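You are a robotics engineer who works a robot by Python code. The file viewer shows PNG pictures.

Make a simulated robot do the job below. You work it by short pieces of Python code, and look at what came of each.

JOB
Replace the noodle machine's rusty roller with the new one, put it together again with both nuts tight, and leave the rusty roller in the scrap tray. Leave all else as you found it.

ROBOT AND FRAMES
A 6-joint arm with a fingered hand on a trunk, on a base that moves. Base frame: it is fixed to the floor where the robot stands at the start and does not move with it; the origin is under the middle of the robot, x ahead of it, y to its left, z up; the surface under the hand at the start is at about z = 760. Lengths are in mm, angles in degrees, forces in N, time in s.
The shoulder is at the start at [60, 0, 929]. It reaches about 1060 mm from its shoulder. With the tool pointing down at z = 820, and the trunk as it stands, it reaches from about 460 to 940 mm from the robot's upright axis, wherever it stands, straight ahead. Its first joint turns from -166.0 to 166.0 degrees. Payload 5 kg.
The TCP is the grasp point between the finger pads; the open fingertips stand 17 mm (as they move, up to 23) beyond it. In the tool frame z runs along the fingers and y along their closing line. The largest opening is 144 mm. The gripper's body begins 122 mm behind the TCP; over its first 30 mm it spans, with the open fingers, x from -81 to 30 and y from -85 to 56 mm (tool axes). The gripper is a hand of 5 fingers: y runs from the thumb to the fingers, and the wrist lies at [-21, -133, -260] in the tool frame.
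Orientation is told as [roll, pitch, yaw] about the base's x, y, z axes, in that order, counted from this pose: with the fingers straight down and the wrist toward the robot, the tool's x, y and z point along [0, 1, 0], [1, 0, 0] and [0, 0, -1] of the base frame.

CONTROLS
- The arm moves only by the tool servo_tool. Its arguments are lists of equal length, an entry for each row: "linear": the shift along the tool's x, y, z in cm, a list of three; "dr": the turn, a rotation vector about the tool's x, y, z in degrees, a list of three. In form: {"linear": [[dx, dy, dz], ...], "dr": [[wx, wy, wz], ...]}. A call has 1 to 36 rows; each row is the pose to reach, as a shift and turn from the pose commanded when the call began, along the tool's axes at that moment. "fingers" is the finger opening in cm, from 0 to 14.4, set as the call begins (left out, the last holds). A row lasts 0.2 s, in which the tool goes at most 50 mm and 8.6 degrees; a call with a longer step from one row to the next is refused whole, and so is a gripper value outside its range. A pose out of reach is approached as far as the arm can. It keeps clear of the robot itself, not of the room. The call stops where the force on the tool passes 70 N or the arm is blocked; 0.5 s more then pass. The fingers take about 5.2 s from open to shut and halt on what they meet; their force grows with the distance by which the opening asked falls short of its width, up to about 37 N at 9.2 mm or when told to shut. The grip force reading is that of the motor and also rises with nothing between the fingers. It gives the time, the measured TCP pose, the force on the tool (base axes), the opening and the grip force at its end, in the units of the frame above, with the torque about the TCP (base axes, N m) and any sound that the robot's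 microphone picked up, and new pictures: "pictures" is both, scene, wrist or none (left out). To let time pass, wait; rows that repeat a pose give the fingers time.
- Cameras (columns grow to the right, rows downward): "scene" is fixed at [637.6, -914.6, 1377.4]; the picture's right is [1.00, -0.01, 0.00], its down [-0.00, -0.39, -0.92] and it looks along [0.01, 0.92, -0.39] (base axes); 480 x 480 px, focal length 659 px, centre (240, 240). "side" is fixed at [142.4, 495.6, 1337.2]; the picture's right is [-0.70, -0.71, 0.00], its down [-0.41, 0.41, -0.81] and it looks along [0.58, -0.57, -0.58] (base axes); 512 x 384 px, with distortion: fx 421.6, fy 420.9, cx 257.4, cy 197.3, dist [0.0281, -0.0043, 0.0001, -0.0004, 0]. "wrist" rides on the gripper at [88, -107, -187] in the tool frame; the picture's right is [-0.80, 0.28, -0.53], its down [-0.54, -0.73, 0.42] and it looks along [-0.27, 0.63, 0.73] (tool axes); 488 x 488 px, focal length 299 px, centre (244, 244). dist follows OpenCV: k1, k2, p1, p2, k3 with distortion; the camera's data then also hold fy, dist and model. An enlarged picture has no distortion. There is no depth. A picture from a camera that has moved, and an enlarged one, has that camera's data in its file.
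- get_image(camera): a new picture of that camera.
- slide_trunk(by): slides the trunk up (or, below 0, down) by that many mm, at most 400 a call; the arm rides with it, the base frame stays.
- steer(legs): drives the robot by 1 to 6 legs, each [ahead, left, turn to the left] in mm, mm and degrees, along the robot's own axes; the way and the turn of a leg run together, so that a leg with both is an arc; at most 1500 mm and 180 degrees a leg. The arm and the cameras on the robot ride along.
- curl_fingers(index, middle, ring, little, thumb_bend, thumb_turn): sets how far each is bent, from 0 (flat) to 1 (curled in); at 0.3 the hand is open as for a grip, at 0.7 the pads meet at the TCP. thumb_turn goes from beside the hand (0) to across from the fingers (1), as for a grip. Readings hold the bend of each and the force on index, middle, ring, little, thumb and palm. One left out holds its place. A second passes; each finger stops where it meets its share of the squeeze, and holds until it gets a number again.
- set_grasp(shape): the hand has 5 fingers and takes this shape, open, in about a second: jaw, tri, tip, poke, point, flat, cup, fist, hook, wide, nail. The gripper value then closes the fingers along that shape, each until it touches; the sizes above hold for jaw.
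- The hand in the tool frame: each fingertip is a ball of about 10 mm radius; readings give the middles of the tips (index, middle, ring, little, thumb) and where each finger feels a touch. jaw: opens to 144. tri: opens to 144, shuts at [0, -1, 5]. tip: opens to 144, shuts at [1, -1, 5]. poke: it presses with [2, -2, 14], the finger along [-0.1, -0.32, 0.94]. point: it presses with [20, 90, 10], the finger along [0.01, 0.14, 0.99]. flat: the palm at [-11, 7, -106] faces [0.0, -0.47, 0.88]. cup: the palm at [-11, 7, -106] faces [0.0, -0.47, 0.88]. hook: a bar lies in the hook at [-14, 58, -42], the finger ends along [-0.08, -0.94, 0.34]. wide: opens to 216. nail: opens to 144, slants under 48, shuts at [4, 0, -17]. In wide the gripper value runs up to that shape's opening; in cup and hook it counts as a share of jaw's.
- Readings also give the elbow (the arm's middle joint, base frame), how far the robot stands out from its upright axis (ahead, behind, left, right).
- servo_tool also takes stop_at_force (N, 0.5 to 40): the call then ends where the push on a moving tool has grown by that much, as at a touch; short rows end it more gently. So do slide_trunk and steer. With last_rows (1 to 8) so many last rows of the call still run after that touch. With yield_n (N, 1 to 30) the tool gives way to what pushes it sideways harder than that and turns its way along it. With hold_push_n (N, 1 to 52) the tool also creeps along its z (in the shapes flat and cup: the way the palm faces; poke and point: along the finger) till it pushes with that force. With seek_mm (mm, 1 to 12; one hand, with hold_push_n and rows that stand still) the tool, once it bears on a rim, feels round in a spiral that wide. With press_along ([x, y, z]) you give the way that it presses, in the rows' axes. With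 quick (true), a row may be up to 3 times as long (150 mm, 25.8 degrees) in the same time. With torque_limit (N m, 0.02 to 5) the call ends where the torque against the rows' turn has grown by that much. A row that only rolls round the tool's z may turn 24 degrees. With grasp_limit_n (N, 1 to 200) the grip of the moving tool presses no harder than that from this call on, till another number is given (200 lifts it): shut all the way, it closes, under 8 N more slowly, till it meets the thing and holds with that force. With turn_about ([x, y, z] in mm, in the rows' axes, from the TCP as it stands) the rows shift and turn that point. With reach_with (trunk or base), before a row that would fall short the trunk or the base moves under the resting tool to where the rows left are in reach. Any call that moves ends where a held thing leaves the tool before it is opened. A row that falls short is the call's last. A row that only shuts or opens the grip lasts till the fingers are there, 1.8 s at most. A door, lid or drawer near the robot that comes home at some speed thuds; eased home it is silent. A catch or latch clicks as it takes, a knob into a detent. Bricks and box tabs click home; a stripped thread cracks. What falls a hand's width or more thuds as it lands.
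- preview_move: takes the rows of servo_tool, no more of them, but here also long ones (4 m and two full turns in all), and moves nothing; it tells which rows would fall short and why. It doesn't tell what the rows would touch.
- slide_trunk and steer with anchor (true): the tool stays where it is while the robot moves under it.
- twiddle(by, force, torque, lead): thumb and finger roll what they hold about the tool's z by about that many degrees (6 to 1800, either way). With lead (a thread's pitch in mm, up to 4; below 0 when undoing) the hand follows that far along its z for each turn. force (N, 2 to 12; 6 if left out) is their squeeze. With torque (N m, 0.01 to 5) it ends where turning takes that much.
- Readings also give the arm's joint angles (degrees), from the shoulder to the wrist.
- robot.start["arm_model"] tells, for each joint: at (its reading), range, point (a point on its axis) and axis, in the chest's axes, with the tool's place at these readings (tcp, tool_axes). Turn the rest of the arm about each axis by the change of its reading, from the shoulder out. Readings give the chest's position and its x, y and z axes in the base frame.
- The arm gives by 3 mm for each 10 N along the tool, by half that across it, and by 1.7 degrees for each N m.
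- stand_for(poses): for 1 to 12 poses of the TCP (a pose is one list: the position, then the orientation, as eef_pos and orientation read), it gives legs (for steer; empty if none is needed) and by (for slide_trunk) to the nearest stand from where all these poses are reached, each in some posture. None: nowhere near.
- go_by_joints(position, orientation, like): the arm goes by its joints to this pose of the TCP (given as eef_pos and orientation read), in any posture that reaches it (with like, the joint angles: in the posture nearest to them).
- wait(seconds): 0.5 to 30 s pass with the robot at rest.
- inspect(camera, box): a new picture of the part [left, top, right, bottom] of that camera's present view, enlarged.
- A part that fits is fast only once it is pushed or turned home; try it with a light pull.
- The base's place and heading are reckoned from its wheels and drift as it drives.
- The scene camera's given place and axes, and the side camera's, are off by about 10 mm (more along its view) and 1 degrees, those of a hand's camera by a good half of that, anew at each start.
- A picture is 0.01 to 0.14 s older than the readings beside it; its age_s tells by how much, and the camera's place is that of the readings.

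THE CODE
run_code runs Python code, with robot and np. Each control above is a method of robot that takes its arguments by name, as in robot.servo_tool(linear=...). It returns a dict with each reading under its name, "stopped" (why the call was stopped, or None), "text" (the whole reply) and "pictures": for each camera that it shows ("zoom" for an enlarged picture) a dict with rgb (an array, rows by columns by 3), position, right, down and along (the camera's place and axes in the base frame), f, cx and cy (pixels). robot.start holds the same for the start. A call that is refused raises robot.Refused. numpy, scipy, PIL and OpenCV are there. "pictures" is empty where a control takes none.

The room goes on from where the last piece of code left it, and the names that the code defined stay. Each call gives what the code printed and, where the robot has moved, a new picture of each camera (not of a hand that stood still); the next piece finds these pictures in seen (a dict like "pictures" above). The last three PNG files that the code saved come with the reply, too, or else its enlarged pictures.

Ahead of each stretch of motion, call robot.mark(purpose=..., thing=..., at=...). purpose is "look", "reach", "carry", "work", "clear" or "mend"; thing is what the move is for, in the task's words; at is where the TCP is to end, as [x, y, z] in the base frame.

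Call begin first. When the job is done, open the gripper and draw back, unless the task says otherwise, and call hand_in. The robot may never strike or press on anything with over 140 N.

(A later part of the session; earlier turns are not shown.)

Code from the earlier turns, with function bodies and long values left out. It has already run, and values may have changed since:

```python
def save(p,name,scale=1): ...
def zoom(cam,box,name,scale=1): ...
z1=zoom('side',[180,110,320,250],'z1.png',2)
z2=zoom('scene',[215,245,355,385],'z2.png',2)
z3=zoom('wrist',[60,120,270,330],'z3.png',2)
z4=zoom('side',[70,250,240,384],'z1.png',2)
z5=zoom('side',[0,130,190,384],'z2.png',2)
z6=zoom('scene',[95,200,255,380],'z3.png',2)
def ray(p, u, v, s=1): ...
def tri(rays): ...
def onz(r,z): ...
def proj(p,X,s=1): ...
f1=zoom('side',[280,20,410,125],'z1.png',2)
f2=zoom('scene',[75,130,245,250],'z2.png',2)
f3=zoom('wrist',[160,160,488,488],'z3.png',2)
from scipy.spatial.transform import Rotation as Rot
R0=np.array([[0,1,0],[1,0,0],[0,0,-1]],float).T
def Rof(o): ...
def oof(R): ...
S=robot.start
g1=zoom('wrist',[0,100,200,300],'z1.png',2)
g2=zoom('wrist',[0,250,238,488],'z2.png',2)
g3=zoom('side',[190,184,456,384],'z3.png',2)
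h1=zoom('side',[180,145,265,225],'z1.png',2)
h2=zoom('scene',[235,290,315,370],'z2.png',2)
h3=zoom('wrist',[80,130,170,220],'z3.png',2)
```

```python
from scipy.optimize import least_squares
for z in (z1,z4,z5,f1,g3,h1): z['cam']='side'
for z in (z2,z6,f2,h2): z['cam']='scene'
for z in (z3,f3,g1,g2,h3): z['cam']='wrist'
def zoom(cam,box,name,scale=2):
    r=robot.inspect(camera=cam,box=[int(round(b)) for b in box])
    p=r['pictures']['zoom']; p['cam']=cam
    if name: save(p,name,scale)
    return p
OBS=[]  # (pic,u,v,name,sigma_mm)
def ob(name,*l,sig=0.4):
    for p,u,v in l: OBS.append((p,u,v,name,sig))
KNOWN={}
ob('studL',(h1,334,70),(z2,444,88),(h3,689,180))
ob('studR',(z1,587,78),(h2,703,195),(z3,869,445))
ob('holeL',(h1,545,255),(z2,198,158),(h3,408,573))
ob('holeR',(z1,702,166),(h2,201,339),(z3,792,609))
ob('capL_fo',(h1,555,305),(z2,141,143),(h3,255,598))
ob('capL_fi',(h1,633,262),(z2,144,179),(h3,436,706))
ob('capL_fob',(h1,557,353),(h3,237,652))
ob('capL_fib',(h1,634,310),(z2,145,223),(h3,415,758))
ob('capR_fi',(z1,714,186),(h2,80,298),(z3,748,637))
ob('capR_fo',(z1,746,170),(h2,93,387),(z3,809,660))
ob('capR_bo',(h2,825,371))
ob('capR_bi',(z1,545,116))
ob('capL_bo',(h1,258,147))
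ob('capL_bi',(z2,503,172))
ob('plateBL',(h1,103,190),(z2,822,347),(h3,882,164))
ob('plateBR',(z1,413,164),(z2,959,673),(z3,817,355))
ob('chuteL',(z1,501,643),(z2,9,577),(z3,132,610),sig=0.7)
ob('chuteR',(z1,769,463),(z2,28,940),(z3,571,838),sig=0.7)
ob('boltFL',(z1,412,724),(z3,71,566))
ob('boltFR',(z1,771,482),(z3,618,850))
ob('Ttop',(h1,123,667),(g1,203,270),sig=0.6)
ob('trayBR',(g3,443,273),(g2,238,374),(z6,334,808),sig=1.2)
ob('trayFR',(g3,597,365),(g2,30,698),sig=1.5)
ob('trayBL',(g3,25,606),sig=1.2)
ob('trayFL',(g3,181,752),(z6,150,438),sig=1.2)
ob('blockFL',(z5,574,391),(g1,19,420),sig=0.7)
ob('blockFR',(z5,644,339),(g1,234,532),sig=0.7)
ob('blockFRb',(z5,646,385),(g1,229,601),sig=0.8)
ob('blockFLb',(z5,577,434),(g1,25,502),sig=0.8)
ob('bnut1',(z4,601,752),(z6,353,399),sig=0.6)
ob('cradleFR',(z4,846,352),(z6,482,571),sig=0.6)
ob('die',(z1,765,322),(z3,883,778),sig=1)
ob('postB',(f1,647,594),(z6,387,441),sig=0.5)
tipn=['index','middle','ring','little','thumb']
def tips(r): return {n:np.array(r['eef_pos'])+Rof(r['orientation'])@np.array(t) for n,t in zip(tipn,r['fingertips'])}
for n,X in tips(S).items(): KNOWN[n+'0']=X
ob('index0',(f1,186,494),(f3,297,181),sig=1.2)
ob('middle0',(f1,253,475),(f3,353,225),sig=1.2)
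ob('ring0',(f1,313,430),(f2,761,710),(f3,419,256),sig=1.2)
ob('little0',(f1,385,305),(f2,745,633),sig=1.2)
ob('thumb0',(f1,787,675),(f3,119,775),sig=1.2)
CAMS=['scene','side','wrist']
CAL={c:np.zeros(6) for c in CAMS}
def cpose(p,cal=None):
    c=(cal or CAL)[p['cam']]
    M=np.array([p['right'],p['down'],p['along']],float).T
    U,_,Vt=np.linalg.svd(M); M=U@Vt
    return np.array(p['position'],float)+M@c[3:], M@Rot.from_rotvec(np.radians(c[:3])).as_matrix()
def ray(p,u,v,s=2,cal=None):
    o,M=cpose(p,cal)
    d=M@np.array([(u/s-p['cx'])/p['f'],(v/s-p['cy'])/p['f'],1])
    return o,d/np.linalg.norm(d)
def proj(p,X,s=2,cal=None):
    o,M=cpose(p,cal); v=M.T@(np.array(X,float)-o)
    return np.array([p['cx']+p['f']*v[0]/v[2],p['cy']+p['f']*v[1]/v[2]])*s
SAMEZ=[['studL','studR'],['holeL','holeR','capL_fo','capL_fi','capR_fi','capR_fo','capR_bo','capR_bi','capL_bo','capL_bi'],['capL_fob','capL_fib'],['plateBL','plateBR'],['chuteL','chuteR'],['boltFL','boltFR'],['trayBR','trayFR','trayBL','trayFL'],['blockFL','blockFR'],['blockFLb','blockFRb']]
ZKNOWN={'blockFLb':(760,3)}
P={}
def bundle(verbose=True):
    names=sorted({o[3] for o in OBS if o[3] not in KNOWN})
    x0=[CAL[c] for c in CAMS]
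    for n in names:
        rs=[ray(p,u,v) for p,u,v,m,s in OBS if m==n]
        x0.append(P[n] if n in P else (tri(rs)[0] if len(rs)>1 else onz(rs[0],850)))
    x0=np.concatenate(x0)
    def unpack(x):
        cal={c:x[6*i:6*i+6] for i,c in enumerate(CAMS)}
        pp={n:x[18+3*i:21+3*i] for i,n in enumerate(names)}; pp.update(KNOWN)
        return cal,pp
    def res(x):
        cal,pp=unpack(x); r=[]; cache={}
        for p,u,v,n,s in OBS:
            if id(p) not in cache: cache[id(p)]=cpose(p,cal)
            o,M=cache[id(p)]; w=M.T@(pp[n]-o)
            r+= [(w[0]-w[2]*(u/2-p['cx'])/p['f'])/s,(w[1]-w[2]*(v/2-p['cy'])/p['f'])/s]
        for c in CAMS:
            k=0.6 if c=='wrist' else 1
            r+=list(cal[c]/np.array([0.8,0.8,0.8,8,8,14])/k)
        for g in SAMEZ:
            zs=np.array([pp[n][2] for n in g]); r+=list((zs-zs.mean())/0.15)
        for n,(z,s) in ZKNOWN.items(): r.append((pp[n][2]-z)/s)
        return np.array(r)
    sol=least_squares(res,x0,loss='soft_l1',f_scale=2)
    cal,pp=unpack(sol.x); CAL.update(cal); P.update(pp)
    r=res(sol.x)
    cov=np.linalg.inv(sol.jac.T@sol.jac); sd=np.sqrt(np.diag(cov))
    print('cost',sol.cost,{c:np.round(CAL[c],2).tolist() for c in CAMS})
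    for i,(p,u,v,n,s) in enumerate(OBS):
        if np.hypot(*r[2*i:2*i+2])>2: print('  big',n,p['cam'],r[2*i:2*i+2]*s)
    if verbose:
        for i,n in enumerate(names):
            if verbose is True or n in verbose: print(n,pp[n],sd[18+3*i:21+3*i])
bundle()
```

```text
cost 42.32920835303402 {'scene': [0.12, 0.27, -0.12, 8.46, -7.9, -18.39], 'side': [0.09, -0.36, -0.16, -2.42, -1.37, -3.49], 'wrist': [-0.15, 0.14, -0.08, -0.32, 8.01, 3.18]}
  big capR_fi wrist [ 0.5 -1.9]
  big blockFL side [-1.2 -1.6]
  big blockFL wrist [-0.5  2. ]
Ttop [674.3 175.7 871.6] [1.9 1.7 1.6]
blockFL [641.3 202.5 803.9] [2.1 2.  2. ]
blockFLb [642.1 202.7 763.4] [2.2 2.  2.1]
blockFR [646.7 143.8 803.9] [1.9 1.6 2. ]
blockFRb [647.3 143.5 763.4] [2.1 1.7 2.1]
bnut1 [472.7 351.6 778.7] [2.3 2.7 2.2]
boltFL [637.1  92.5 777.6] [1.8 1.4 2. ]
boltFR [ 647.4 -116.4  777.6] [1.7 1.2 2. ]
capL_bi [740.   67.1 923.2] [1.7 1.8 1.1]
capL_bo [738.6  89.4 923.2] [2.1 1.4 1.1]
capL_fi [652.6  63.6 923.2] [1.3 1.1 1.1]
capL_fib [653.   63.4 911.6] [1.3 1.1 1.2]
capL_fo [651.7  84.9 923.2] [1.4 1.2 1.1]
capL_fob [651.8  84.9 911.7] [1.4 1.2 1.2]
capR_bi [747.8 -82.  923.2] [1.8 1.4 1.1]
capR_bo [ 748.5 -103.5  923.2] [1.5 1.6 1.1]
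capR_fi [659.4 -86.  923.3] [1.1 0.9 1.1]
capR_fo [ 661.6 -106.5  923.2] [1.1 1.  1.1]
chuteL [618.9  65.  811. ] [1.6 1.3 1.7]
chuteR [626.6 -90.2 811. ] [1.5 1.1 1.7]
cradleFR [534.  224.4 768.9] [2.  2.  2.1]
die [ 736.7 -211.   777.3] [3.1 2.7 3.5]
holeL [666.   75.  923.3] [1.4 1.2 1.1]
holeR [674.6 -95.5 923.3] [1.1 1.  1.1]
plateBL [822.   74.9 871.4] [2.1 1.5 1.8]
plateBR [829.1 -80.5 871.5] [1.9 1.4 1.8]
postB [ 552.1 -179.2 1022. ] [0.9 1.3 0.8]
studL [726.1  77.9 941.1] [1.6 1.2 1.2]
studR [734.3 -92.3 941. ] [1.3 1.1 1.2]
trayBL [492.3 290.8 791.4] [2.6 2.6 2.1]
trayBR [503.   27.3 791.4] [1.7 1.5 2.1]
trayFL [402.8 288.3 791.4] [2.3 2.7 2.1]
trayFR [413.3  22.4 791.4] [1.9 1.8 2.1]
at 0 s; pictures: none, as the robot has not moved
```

```python
def onplane(r,X,n):
    o,d=r; return o+d*((np.array(X)-o)@n)/(d@n)
yawM=np.degrees(np.arctan2(P['studR'][0]-P['studL'][0],P['studL'][1]-P['studR'][1]))
ex=np.array([np.cos(np.radians(yawM)),np.sin(np.radians(yawM)),0]); ey=np.array([-ex[1],ex[0],0]); ez=np.array([0,0,1.])
C=(P['studL']+P['studR']+P['holeL']+P['holeR'])/4; C[2]=P['holeL'][2]
print(yawM,C)
def loc(X): return np.array([(X-C)@ex,(X-C)@ey,X[2]-C[2]])
# nut R from scene
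for n,(u,v) in dict(nl=(581,213),nr=(828,213),nlb=(577,290),nrb=(826,290),ctr=(704,212)).items(): print(n,loc(onplane(ray(h2,u,v),P['studR'],ey)))
for n,(u,v) in dict(fronttop=(704,272),frontbot=(704,343)).items(): print(n,loc(onplane(ray(h2,u,v),P['studR']-15*ey,ey)))
for n,(u,v) in dict(collar=(700,361),).items(): print(n,loc(onz(ray(h2,u,v),C[2])))
for n,(u,v) in dict(hl=(161,340),hr=(242,339)).items(): print(n,loc(onz(ray(h2,u,v),C[2])))
for n,(u,v) in dict(tl=(405,466),tr=(500,466),bl=(402,601),br=(496,600),sl=(396,470),sr=(507,468),sb=(389,698)).items(): print(n,loc(onplane(ray(h2,u,v),P['studR']-8*ey,ey)))
print('axleL',loc(onplane(ray(h1,346,428),C,ex)),loc(onplane(ray(h1,363,616),C,ex)))
zax=onplane(ray(h1,346,428),C,ex)[2]
print('axleR',loc(onz(ray(h2,454,686),zax)))
# new roller
for z in (795,797,800,803):
    print(z,'gear end',onz(ray(z6,559,521),z),'plain end',onz(ray(z4,138,641),z),'axle near gear',onz(ray(z4,778,228),z))
print('wall/table back', onz(ray(g1,600,270),762), onz(ray(g1,250,55),762))
print('table front', onz(ray(g3,975,148),762),onz(ray(g3,400,755),762))
print('press base', onz(ray(g2,690,392),775),onz(ray(g2,510,895),775),onz(ray(g3,878,115),775))
print('sign corner', onz(ray(z4,533,228),765),onz(ray(z4,0,585),765))
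```

```text
2.7461697003392183 [700.2  -8.7 923.3]
nl [ 15.4 -85.1  15.6]
nr [ 45.2 -85.1  14.8]
nlb [ 15.2 -85.1   5.2]
nrb [ 45.4 -85.1   4.3]
ctr [ 30.2 -85.1  15.3]
fronttop [  28.2 -100.1   15.5]
frontbot [  28.5 -100.1    5.9]
collar [ 29.1 -93.9   0. ]
hl [-34.8 -85.4   0. ]
hr [-25.1 -85.7   0. ]
tl [ -5.9 -93.1 -13.8]
tr [  5.5 -93.1 -14.1]
bl [ -5.9 -93.1 -32.5]
br [  5.5 -93.1 -32.7]
sl [ -7.  -93.1 -14.3]
sr [  6.4 -93.1 -14.4]
sb [ -7.2 -93.1 -46.1]
axleL [ -0.  113.9 -40.4] [  0.  113.8 -87.7]
axleR [ -0.1 -99.8 -40.4]
795 gear end [563.9 214.4 795. ] plain end [569.1 422.2 795. ] axle near gear [565.8 222.1 795. ]
797 gear end [564.1 210.5 797. ] plain end [567.5 422.5 797. ] axle near gear [564.3 223.2 797. ]
800 gear end [564.6 204.8 800. ] plain end [565.2 422.9 800. ] axle near gear [561.9 224.7 800. ]
803 gear end [565. 199. 803.] plain end [562.8 423.4 803. ] axle near gear [559.6 226.2 803. ]
wall/table back [850.  134.6 762. ] [839.2 272.8 762. ]
table front [ 378.7 -291.8  762. ] [358.1 217.4 762. ]
press base [ 565.7 -109.6  775. ] [ 409.6 -125.9  775. ] [ 425.9 -262.9  775. ]
sign corner [642.6 262.1 765. ] [634.5 437.  765. ]
at 0 s; pictures: none, as the robot has not moved
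```

```python
k1=zoom('scene',[200,110,400,310],'z1.png')
k2=zoom('side',[0,120,170,310],'z2.png')
k3=zoom('scene',[150,255,230,335],'z3.png')
AM=S['arm_model']
def fk(q,chest=np.array(S['chest position'])):
    R=np.eye(3);t=np.zeros(3);pts=[]
    for i in range(7):
        a=np.array(AM['axis'][i]);p=np.array(AM['point'][i])
        pts.append(R@p+t+chest)
        if np.linalg.norm(a)<.5: continue
        Ri=Rot.from_rotvec(a/np.linalg.norm(a)*np.radians(q[i]-AM['at'][i])).as_matrix()
        t=R@(p-Ri@p)+t; R=R@Ri
    return R@np.array(AM['tcp'])+t+chest, R@np.array(AM['tool_axes']).T, pts
def ik(X,Rt,q0):
    idx=[0,1,3,4,5,6]
    def f(x):
        q=np.zeros(7);q[idx]=x
        p,R,_=fk(q)
        return np.r_[p-X,300*Rot.from_matrix(R@Rt.T).as_rotvec()]
    s=least_squares(f,np.array(q0,float)[idx]); q=np.zeros(7);q[idx]=s.x
    return q,np.abs(s.fun).max()
q=S['joint angles']
for X,o in [([734,-92,940],[0,0,0]),([726,78,940],[0,0,0]),([550,0,780],[0,0,0]),([453,157,800],[0,0,0]),([700,-9,890],[0,0,0])]:
    print(X,ik(np.array(X),Rof(o),q))
for sgn in (1,-1):
    q=S['joint angles']
    for a in range(0,181,20):
        t=a/180
        X=np.array([453,157,900])*(1-t)+np.array([565,322,900])*t
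        q,e=ik(X,Rof([0,0,sgn*a]),q); print(sgn*a,q,round(e,1))
    print(ik(np.array([565,322,805]),Rof([0,0,180]),q))
```

```text
[734, -92, 940] (array([ 11.9,  17.4,   0. ,  85.6,  -1.7,  47.8, -30.2]), np.float64(2.2737367544323206e-13))
[726, 78, 940] (array([ -6.1,  14.7,   0. ,  89.3, -17.7,  45.8,  -2.6]), np.float64(3.410605131648481e-13))
[550, 0, 780] (array([  3.4,  -2.4,   0. , 134.1,   7. ,  13.3, -16.2]), np.float64(3.410605131648481e-13))
[453, 157, 800] (array([-27.6, -15.4,   0. , 143.1, -49.6,  28.3,  55.2]), np.float64(2.8421709430404007e-13))
[700, -9, 890] (array([  3.4,  12. ,   0. ,  99.9,  -5.3,  36.2, -15.4]), np.float64(2.205524651799351e-11))
0 [-27.6 -23.5   0.  134.2 -38.2  44.9  32.3] 0.0
20 [-20.9 -20.8   0.  132.2 -10.5  36.7  -7.8] 0.0
40 [-15.6 -14.8   0.  127.3  14.4  41.5 -51.6] 0.0
60 [-12.7  -6.6   0.  119.6  23.1  54.3 -83.1] 0.0
80 [ -12.2    2.7    0.   109.7   21.4   69.4 -105.7] 0.0
100 [ -13.6   12.5    0.    97.8   14.5   85.2 -124.5] 0.0
120 [ -16.4   22.5    0.    84.3    4.2  102.  -142.5] 0.0
140 [ -19.9   32.6    0.    69.2   -9.6  120.6 -162.5] 0.0
160 [ -24.    43.4    0.    51.9  -30.5  144.1 -189.3] 0.0
180 [ -28.3   50.8    0.    39.5  -70.5  180.  -236.3] 8.0
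(array([ -28.3,   55.4,    0. ,   44.6,  -41.9,  147.7, -209.5]), np.float64(4.547473508864641e-13))
0 [-27.6 -23.5   0.  134.2 -38.2  44.9  32.3] 0.0
-20 [-36.4 -15.4   0.  127.8 -55.8  61.1  60.4] 0.0
-40 [-41.1  -5.2   0.  118.2 -62.7  78.6  75.3] 0.0
-60 [-42.6   5.5   0.  106.5 -65.5  95.6  84.2] 0.0
-80 [-42.   16.    0.   93.3 -67.6 112.6  89.8] 0.0
-100 [-40.   26.    0.   79.2 -70.7 130.4  93. ] 0.0
-120 [-37.3  35.5   0.   64.7 -77.3 151.   92.9] 0.0
-140 [-34.3  42.6   0.   53.4 -94.1 180.   83.4] 4.1
-160 [-31.2  45.9   0.   47.9 -82.2 180.  103.2] 11.4
-180 [-28.3  50.8   0.   39.5 -70.5 180.  123.7] 8.0
(array([ -28.3,   55.4,    0. ,   44.6, -102.1,  212.3,   90.3]), np.float64(1.0466010280651972e-09))
at 0 s; pictures: z1.png, z2.png, z3.png
```

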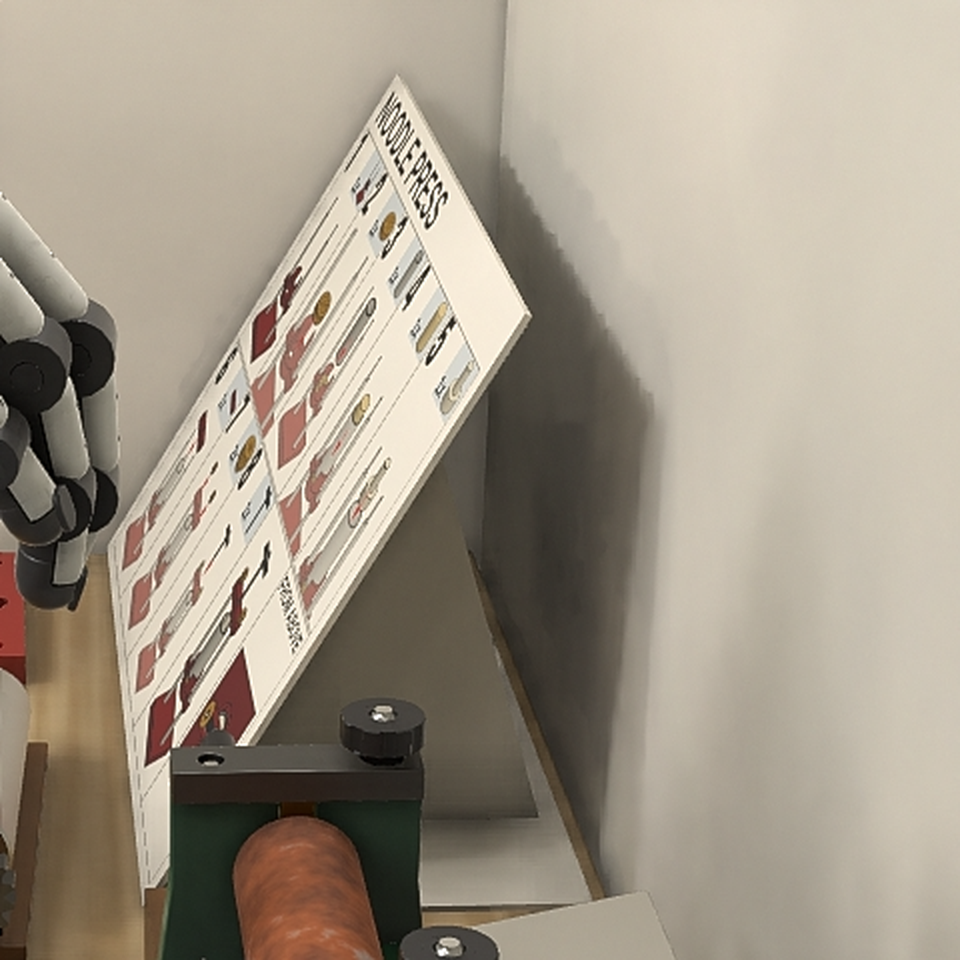

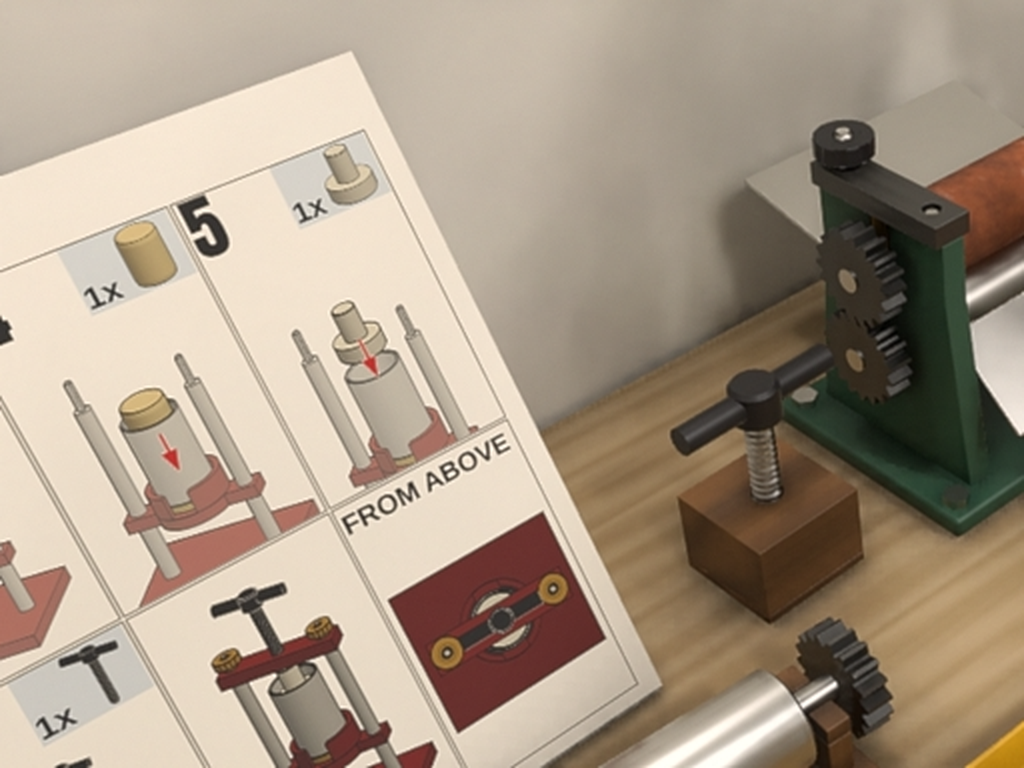

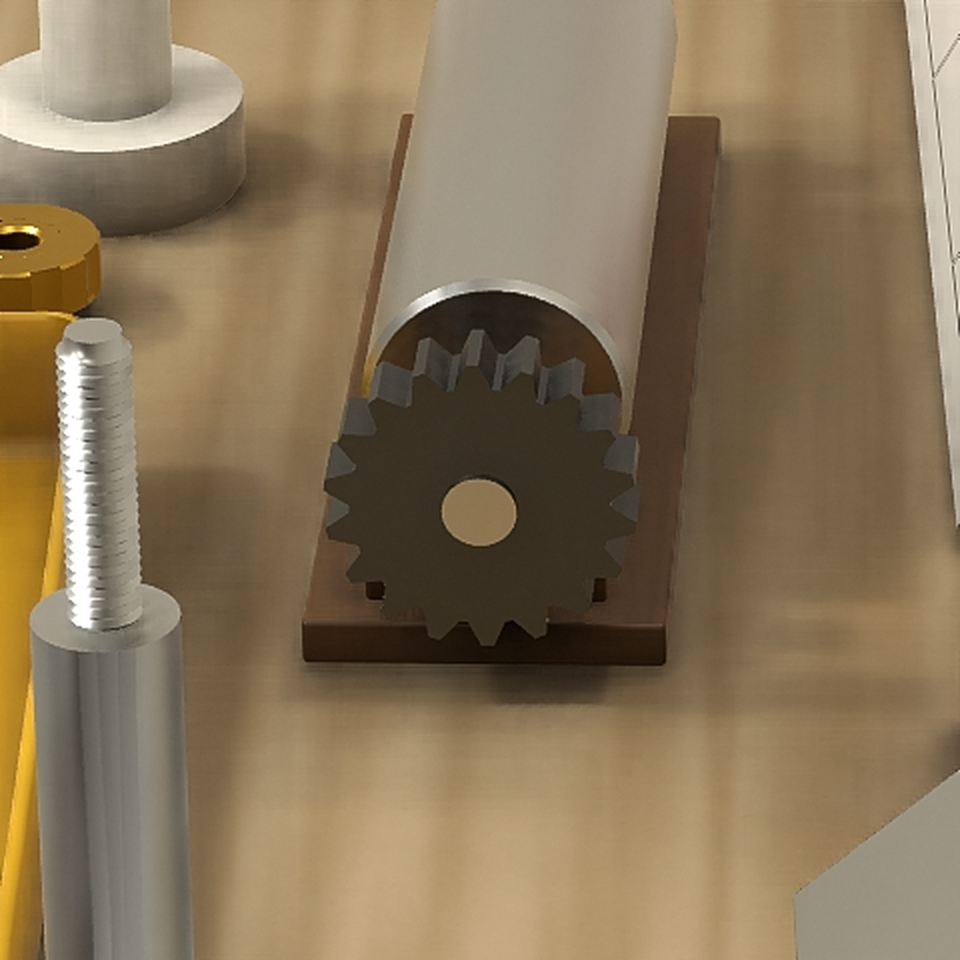

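```python
ob('signTR',(k1,530,317),(k2,352,52),sig=1.5)
ob('cradleFR',(k3,302,620))
ob('postB',(k3,94,331))
bundle(['signTR','studL','studR'])
def ik(X,Rt,q0,dz=0):
    idx=[0,1,3,4,5,6]
    def f(x):
        q=np.zeros(7);q[idx]=x
        p,R,_=fk(q,np.array(S['chest position'])+[0,0,dz])
        return np.r_[p-X,300*Rot.from_matrix(R@Rt.T).as_rotvec()]
    s=least_squares(f,np.array(q0,float)[idx]); q=np.zeros(7);q[idx]=s.x
    return q,round(float(np.abs(s.fun).max()),1)
for dz in (150,230):
  print('dz',dz)
  for tilt in (0,-15):
    q=S['joint angles']
    for a in range(0,181,30):
        t=a/180
        X=np.array([453,157,900])*(1-t)+np.array([565,322,900])*t
        q,e=ik(X,Rot.from_euler('y',tilt*t,degrees=True).as_matrix()@Rof([0,0,-a]),q,dz); print(-a,q,round(e,1))
    print(ik(np.array([565,322,805]),Rot.from_euler('y',tilt,degrees=True).as_matrix()@Rof([0,0,180]),q,dz))
  for X,o in [([734,-92,940],[0,0,0]),([726,78,940],[0,0,0]),([550,0,780],[0,0,0]),([453,157,800],[0,0,0]),([700,-9,890],[0,0,0]),([700,-9,990],[0,0,0])]:
    print(X,ik(np.array(X),Rof(o),S['joint angles'],dz))
```

```text
cost 43.15093859411414 {'scene': [0.12, 0.26, -0.12, 8.49, -7.95, -18.62], 'side': [0.09, -0.36, -0.16, -2.4, -1.36, -3.38], 'wrist': [-0.15, 0.15, -0.08, -0.35, 8.02, 3.19]}
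  big capR_fi wrist [ 0.5 -1.9]
  big blockFL side [-1.2 -1.6]
  big blockFL wrist [-0.5  2. ]
signTR [ 794.7  268.9 1024.8] [2.8 2.5 1.7]
studL [726.1  77.8 941.1] [1.6 1.2 1.2]
studR [734.3 -92.3 941. ] [1.3 1.1 1.2]
dz 150
0 [-27.6  -8.8   0.  145.9 -66.8  21.4  77.3] 0.0
-30 [-39.2   2.8   0.  133.6 -68.2  50.7  97.1] 0.0
-60 [-42.6  16.5   0.  115.8 -62.   75.4 105.3] 0.0
-90 [-41.1  29.8   0.   95.7 -57.3  98.4 111.6] 0.0
-120 [-37.3  42.1   0.   75.5 -54.3 119.8 119. ] 0.0
-150 [-32.7  52.1   0.   58.1 -49.3 135.9 131.7] 0.0
-180 [-28.3  57.4   0.   48.7 -33.6 135.8 157.5] 0.0
(array([-28.3,  63.8,   0. ,  50.8, -25.5, 122.3, 163.6]), 0.0)
0 [-27.6  -8.8   0.  145.9 -66.8  21.4  77.3] 0.0
-30 [-40.4   2.3   0.  135.3 -72.2  50.6 102.4] 0.0
-60 [-44.5  15.2   0.  119.1 -65.8  73.4 113.3] 0.0
-90 [-43.5  26.8   0.  101.2 -58.9  92.2 122.6] 0.0
-120 [-40.   36.1   0.   84.8 -51.1 106.3 134.3] 0.0
-150 [-35.5  41.9   0.   73.3 -39.2 111.6 151.8] 0.0
-180 [-31.3  42.8   0.   70.4 -21.3 103.8 176. ] 0.0
(array([-31.3,  49.6,   0. ,  72.9, -15.7,  91.7, 179.5]), 0.0)
[734, -92, 940] (array([ 11.9,  24.6,   0. ,  97.3,  11.9,  26.3, -33.5]), 0.0)
[726, 78, 940] (array([ -6.1,  22.2,   0. , 100.9, -16.5,  23.6,   8.8]), 0.0)
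[550, 0, 780] (array([  3.4,  19.4,   0. , 136.6,  -5.3, -15.2,   9.9]), 0.0)
[453, 157, 800] (array([-27.6,   9.1,   0. , 147.7,  63.5, -22.2, -28.1]), 0.0)
[700, -9, 890] (array([  3.4,  22.6,   0. , 108.5,   6.3,  14. , -15.9]), 0.0)
[700, -9, 990] (array([  3.4,  14.7,   0. , 103.7,  -2.4,  28.6, -14.5]), 0.0)
dz 230
0 [-27.6   5.2   0.  147.8  73.4 -20.2 -39.7] 0.0
-30 [-39.2  14.1   0.  135.1 123.1 -43.4 -41. ] 0.0
-60 [-42.6  25.4   0.  117.1 153.2 -66.1 -27.5] 0.0
-90 [-41.1  37.1   0.   96.9 177.8 -88.4  -8.3] 0.0
-120 [ -37.3   48.3    0.    76.9  201.6 -108.9   16.6] 0.0
-150 [ -32.7   57.7    0.    59.8  224.7 -123.6   45.4] 0.0
-180 [ -28.3   62.6    0.    50.8  240.1 -124.    69.5] 0.0
(array([ -28.3,   71.6,    0. ,   48. ,  234.7, -115. ,   62.5]), 0.0)
0 [-27.6   5.2   0.  147.8  73.4 -20.2 -39.7] 0.0
-30 [-40.4  14.    0.  136.6 118.6 -44.2 -34.5] 0.0
-60 [-44.5  24.6   0.  120.1 147.5 -64.8 -19.5] 0.0
-90 [-43.5  34.6   0.  102.4 170.9 -82.6  -1.3] 0.0
-120 [-39.9  42.7   0.   86.3 191.3 -95.8  19.4] 0.0
-150 [ -35.5   47.7    0.    75.4  208.2 -100.6   39.6] 0.0
-180 [-31.2  48.4   0.   72.8 219.4 -93.4  54.9] 0.0
(array([-31.2,  57.1,   0. ,  71.9, 216. , -83.6,  49.4]), 0.0)
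[734, -92, 940] (array([ 11.9,  31.3,   0. ,  99.9,  25.8,  16.5, -42.9]), 0.0)
[726, 78, 940] (array([ -6.1,  29.1,   0. , 103.4, -22.4,  13. ,  20.4]), 0.0)
[550, 0, 780] (array([  3.5,  33.6,   0. , 133.7,   2.1, -28.2,   9. ]), 0.0)
[453, 157, 800] (array([-27.6,  26. ,   0. , 145.1,  43.4, -34. ,   0.3]), 0.0)
[700, -9, 890] (array([  3.4,  31. ,   0. , 109.5,  37.7,   3.8, -42.4]), 0.0)
[700, -9, 990] (array([  3.4,  20.8,   0. , 107.9,   4. ,  16.9, -14.9]), 0.0)
at 0 s; pictures: none, as the robot has not moved
```

```python
from scipy.spatial.transform import Slerp
ST={'r':S}
def show(r,full=False):
    ST['r']=r
    ks=['stopped','time','eef_pos','orientation','wrist_force','moment','width','grip_force','finger forces','fingertips','joint angles']
    if full: print(r['text'])
    else:
        print({k:r.get(k) for k in ks})
        ex_=[k for k in r if k not in ks+['text','pictures','shape','bend','elbow','trunk travel left (down, up)','robot x, y, heading','stands out','chest position','chest axes']]
        if ex_: print({k:r[k] for k in ex_})
    return r
def cur(): return np.array(ST['r']['eef_pos'],float),Rof(ST['r']['orientation'])
def plan(wps,v=35,w=7.5,acc=12,blend=30,vend=None,start=None):
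    # wps: list of (pos, R or None[, vmax]); returns dense rows with rounded corners and ramps
    p0,R0_=start or cur()
    Ps=[p0];Rs=[R0_];Vs=[v]
    for wp in wps:
        Ps.append(np.array(wp[0],float));Rs.append(Rs[-1] if wp[1] is None else wp[1]);Vs.append(wp[2] if len(wp)>2 else v)
    n=len(Ps)
    Lp=[np.linalg.norm(Ps[i+1]-Ps[i]) for i in range(n-1)]
    La=[np.degrees(Rot.from_matrix(Rs[i+1]@Rs[i].T).magnitude()) for i in range(n-1)]
    L=[max(a,b*2,1e-3) for a,b in zip(Lp,La)]
    s=np.r_[0,np.cumsum(L)]
    u=np.linspace(0,s[-1],1500)
    pos=np.array([np.interp(u,s,[p[k] for p in Ps]) for k in range(3)]).T
    for i in range(1,n-1):
        b=min(blend,L[i-1]/2,L[i]/2)
        A=Ps[i]+(Ps[i-1]-Ps[i])*b/L[i-1];B=Ps[i]+(Ps[i+1]-Ps[i])*b/L[i]
        m=np.abs(u-s[i])<b;t=((u[m]-s[i]+b)/(2*b))[:,None]
        pos[m]=(1-t)**2*A+2*t*(1-t)*Ps[i]+t*t*B
    sl=Slerp(s,Rot.from_matrix(np.array(Rs)))
    seg=np.clip(np.searchsorted(s,u,side='right')-1,0,n-2)
    vm=np.array([min(Vs[i+1],w*L[i]/max(La[i],1e-6)) for i in seg],float)
    du=u[1]-u[0]; vm[0]=0.3;vm[-1]=0.3 if vend is None else vend
    for i in range(1,len(u)): vm[i]=min(vm[i],np.sqrt(vm[i-1]**2+2*acc*du))
    for i in range(len(u)-2,-1,-1): vm[i]=min(vm[i],np.sqrt(vm[i+1]**2+2*acc*du))
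    T=np.r_[0,np.cumsum(du/((vm[1:]+vm[:-1])/2))]
    N=max(1,int(np.ceil(T[-1])))
    uu=np.clip(np.interp(np.arange(1,N+1)/N*T[-1],T,u),0,s[-1])
    return [(np.array([np.interp(x,u,pos[:,k]) for k in range(3)]),sl(x).as_matrix()) for x in uu]
def torows(path):
    p0,Rc=cur()
    return dict(linear=[(Rc.T@(p-p0)/10).tolist() for p,R in path],dr=[np.degrees(Rot.from_matrix(Rc.T@R).as_rotvec()).tolist() for p,R in path])
def go(wps,v=35,w=7.5,acc=12,blend=30,hold=0,full=False,**kw):
    path=plan(wps,v,w,acc,blend); path+= [path[-1]]*hold
    assert len(path)<=36,len(path)
    print('rows',len(path))
    return show(robot.servo_tool(**torows(path),**kw),full)
def still(n=1,full=False,**kw):
    return show(robot.servo_tool(linear=[[0,0,0]]*n,dr=[[0,0,0]]*n,**kw),full)
RD=Rof([0,0,0])
tgt=P['studR']+[0,0,40]
robot.mark(purpose='reach',thing='right nut of the noodle machine',at=[734,-92,940])
show(robot.set_grasp(shape='tip'),True)
r=go([(tgt+[-15,0,35],RD),(tgt,RD)],v=22,acc=6,fingers=4.8)
```

```text
time: 0.9
eef_pos: [533.3, -73.9, 1067.2]
orientation: [-0.1, 0.0, -0.2]
wrist_force: [-0.9, 0.1, 1.4]
moment: [-0.02, 0.03, -0.01]
width: 140.0
grip_force: 0.1
shape: tip
bend: [0.32, 0.9, 0.94, 0.92, 0.31, 0.97]
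finger forces: [0.0, 0.0, 0.0, 0.1, 0.0, 0.1]
fingertips: [[1.0, 76.5, 5.7], [-13.5, -4.3, -59.9], [-35.7, -10.2, -74.4], [-51.6, -13.2, -79.6], [0.0, -83.0, 3.2]]
joint angles: [15.5, -15.5, 0.0, 104.5, -6.5, 65.0, -36.5]
elbow: [4.3, 16.4, 1278.5]
trunk travel left (down, up): [-338.0, 252.0]
robot x, y, heading: [-1.8, 2.5, -0.2]
stands out: [623.0, 319.0, 319.0, 319.0]
chest position: [1.0, 0.4, 928.5]
chest axes: [[1.0, 0.0, -0.0003], [0.0, 1.0, -0.0002], [0.0003, 0.0002, 1.0]]
rows 15
{'stopped': None, 'time': 5.0, 'eef_pos': [734.2, -89.6, 981.6], 'orientation': [0.0, 0.0, -0.1], 'wrist_force': [-0.1, -0.8, -0.4], 'moment': [-0.01, -0.03, 0.01], 'width': 46.8, 'grip_force': 0.0, 'finger forces': [0.0, 0.0, 0.0, 0.1, 0.0, 0.0], 'fingertips': [[0.4, 32.7, 6.0], [-11.9, -5.8, -67.2], [-35.1, -9.8, -79.1], [-51.6, -11.4, -87.5], [0.1, -34.7, 4.1]], 'joint angles': [11.7, 16.6, 0.0, 80.8, -4.7, 54.3, -30.4]}
{"joints allow a turn about the tool's z of": [100.0, -70.0]}
at 5 s; pictures: scene, wrist, side
```

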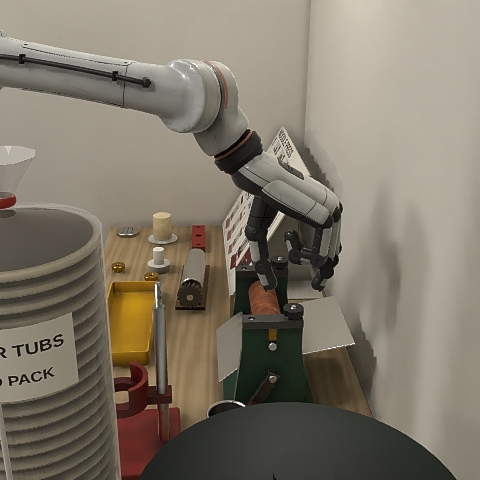

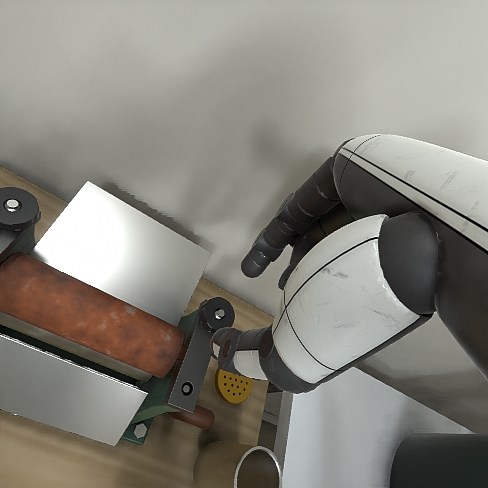

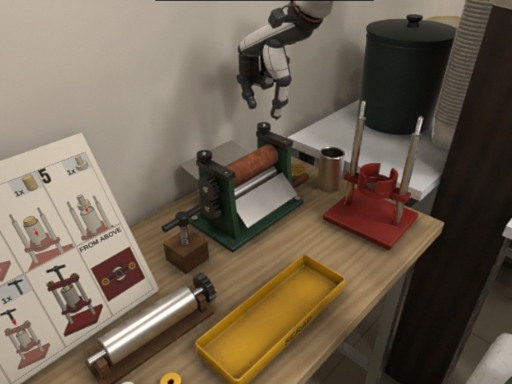

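```python
a1=zoom('side',[225,85,310,150],'z1.png')
a2=zoom('scene',[252,250,332,330],'z2.png')
a3=zoom('wrist',[150,240,330,420],'z3.png')
r1=ST['r']
for n in ('index','thumb'):
    X=tips(r1)[n];print(n,X,[proj(p,X) for p in (a1,a2,a3)])
print([proj(p,P['studR']) for p in (a1,a2,a3)])
for p,r_ in ((z3,S),(a3,r1)):
    Rr=Rof(r_['orientation']); print(Rr.T@(p['position']-r_['eef_pos']),np.round(Rr.T@p['along'],4).tolist())
```

```text
index [766.9 -89.3 975.6] [array([331.9, 239. ]), array([781.9, 402.7]), array([550. , 145.2])]
thumb [699.5 -89.4 977.5] [array([598.3, 339.3]), array([213.2, 390. ]), array([416.6, 554.7])]
[array([468. , 463.1]), array([498.8, 674. ]), array([387.1, 397. ])]
[  87.9 -106.2 -187.3] [-0.266, 0.6257, 0.7333]
[  87.6 -106.3 -185.9] [-0.2673, 0.6263, 0.7323]
at 5 s; pictures: z1.png, z2.png, z3.png
```

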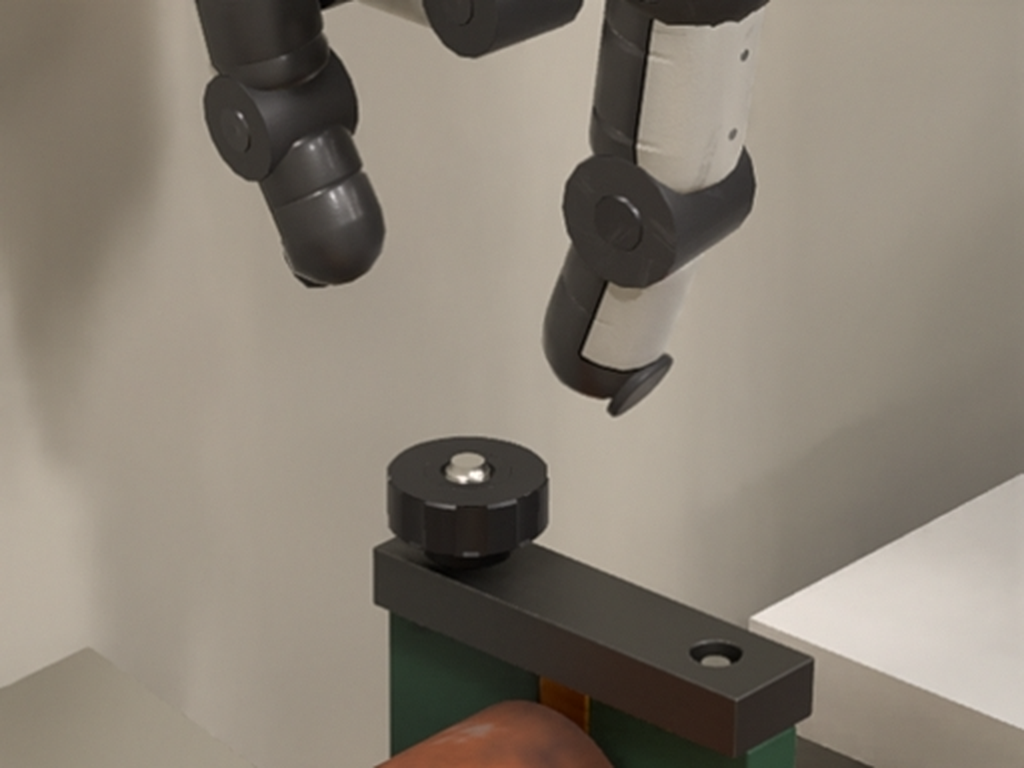

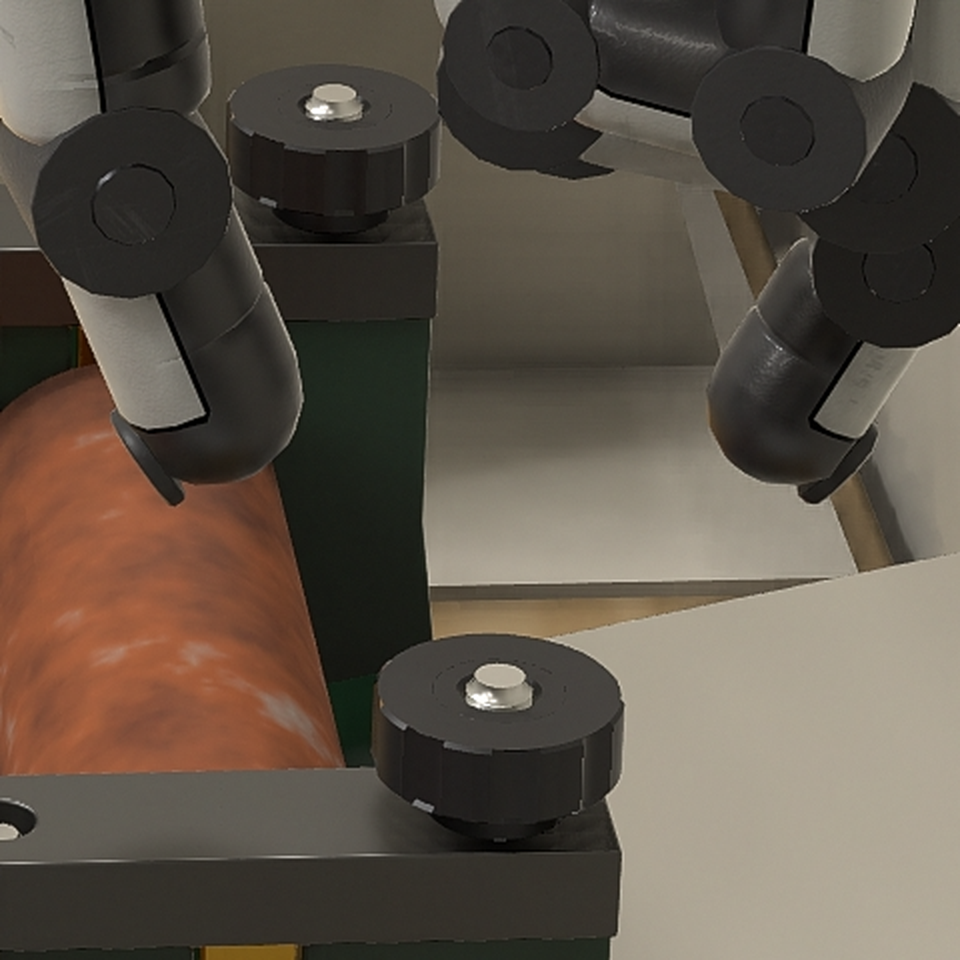

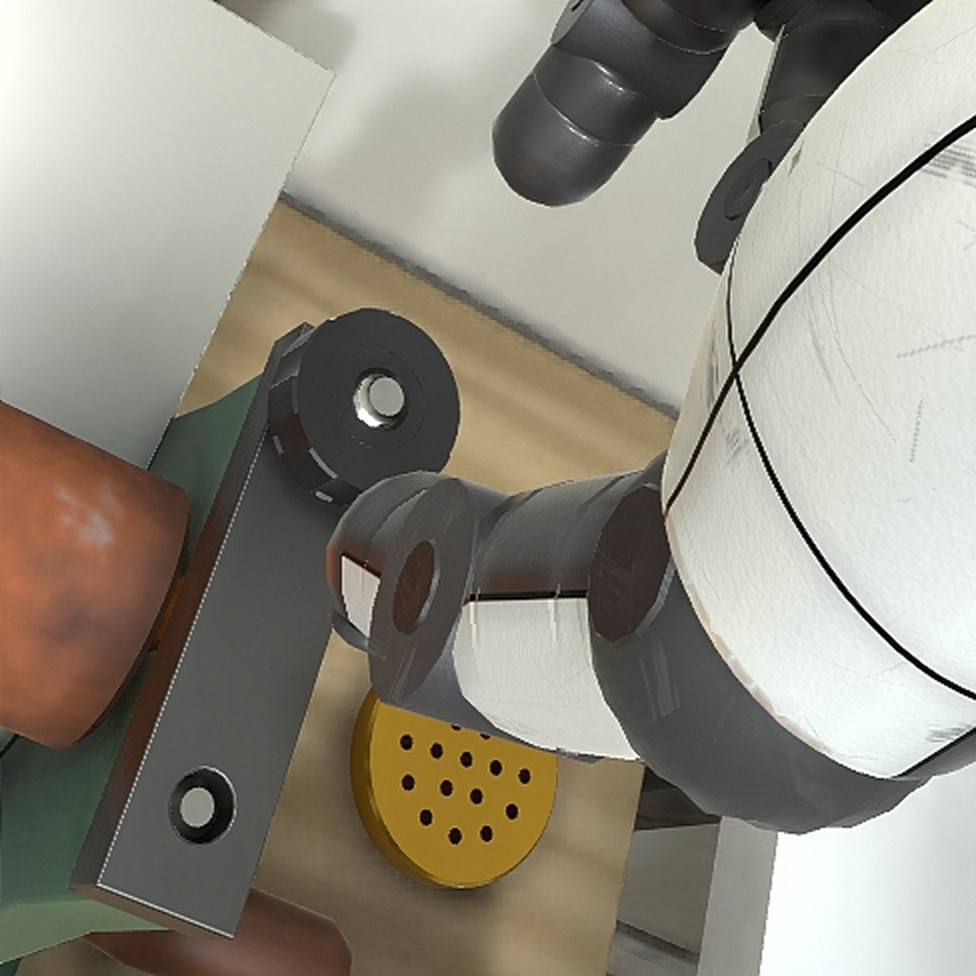

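```python
for n in ('index','thumb'): KNOWN[n+'1']=tips(r1)[n]
ob('index1',(a1,335,234),(a2,785,408),(a3,552,148),sig=0.8)
ob('thumb1',(a1,600,341),(a2,215,397),(a3,413,557),sig=0.8)
ob('studR',(a1,468,462),(a2,500,676),(a3,385,395))
ob('studL',(a2,334,94))
ob('holeR',(a1,716,654),(a3,202,805))
ob('capR_fi',(a1,737,702),(a3,96,885))
ob('capR_fo',(a1,814,657),(a3,235,938))
ob('capR_bi',(a1,374,546))
ob('plateBR',(a1,89,648),(a3,336,72))
bundle(['studL','studR','holeL','holeR','blockFLb'])
RN=Rof([0,0,-50])
PIN=np.array([0.3,-1,5])
tgt=P['studR']+[0,0,-7]-RN@PIN
robot.mark(purpose='reach',thing='right nut of the noodle machine',at=tgt.tolist())
r=go([(tgt+[0,0,20],RN),(tgt,RN,6)],v=20,w=7,acc=5,hold=1)
print(tgt,tips(r))
b1=zoom('side',[225,95,310,160],'z1.png')
b2=zoom('scene',[252,265,332,345],'z2.png')
b3=zoom('wrist',[170,230,330,390],'z3.png')
```

```text
cost 52.034781633650255 {'scene': [0.09, 0.24, -0.31, 8.68, -8.7, -18.09], 'side': [0.12, -0.54, -0.15, -0.14, -0.93, -3.09], 'wrist': [0.03, 0.08, -0.12, -0.19, 8.91, 3.63]}
  big capR_fi side [-0.4  0.8]
  big capR_fi wrist [ 0.2 -2.3]
  big capR_fo wrist [-0.4  0.7]
  big plateBR wrist [ 0.4 -0.7]
  big blockFL side [-1.2 -1.6]
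  big blockFL wrist [-0.5  2. ]
blockFLb [642.  203.  763.8] [1.2 1.3 1.3]
holeL [665.9  75.2 923.5] [0.7 0.7 0.5]
holeR [674.7 -94.9 923.5] [0.5 0.5 0.5]
studL [725.9  78.2 941.4] [0.7 0.6 0.5]
studR [734.4 -91.7 941.3] [0.4 0.5 0.5]
rows 14
{'stopped': None, 'time': 7.8, 'eef_pos': [735.0, -94.2, 938.5], 'orientation': [0.2, 0.1, -49.6], 'wrist_force': [-0.3, 0.0, 0.1], 'moment': [0.0, 0.02, -0.02], 'width': 46.8, 'grip_force': 0.3, 'finger forces': [0.0, 0.0, 0.0, 0.0, 0.1, 0.1], 'fingertips': [[0.4, 32.7, 6.0], [-11.9, -5.8, -67.2], [-35.1, -9.8, -79.1], [-51.6, -11.4, -87.5], [0.1, -34.7, 4.1]], 'joint angles': [0.8, 20.5, 0.0, 81.5, -50.7, 65.9, 44.1]}
{"joints allow a turn about the tool's z of": [60.0, -130.0]}
[734.9 -92.7 939.3] {'index': array([ 756.5, -118.8,  932.4]), 'middle': array([ 722.1,  -97.7, 1005.7]), 'ring': array([ 701.8, -109.8, 1017.5]), 'little': array([ 688.2, -119.3, 1025.8]), 'thumb': array([712.6, -67.7, 934.5])}
at 8 s; pictures: scene, wrist, side, z1.png, z2.png, z3.png
```

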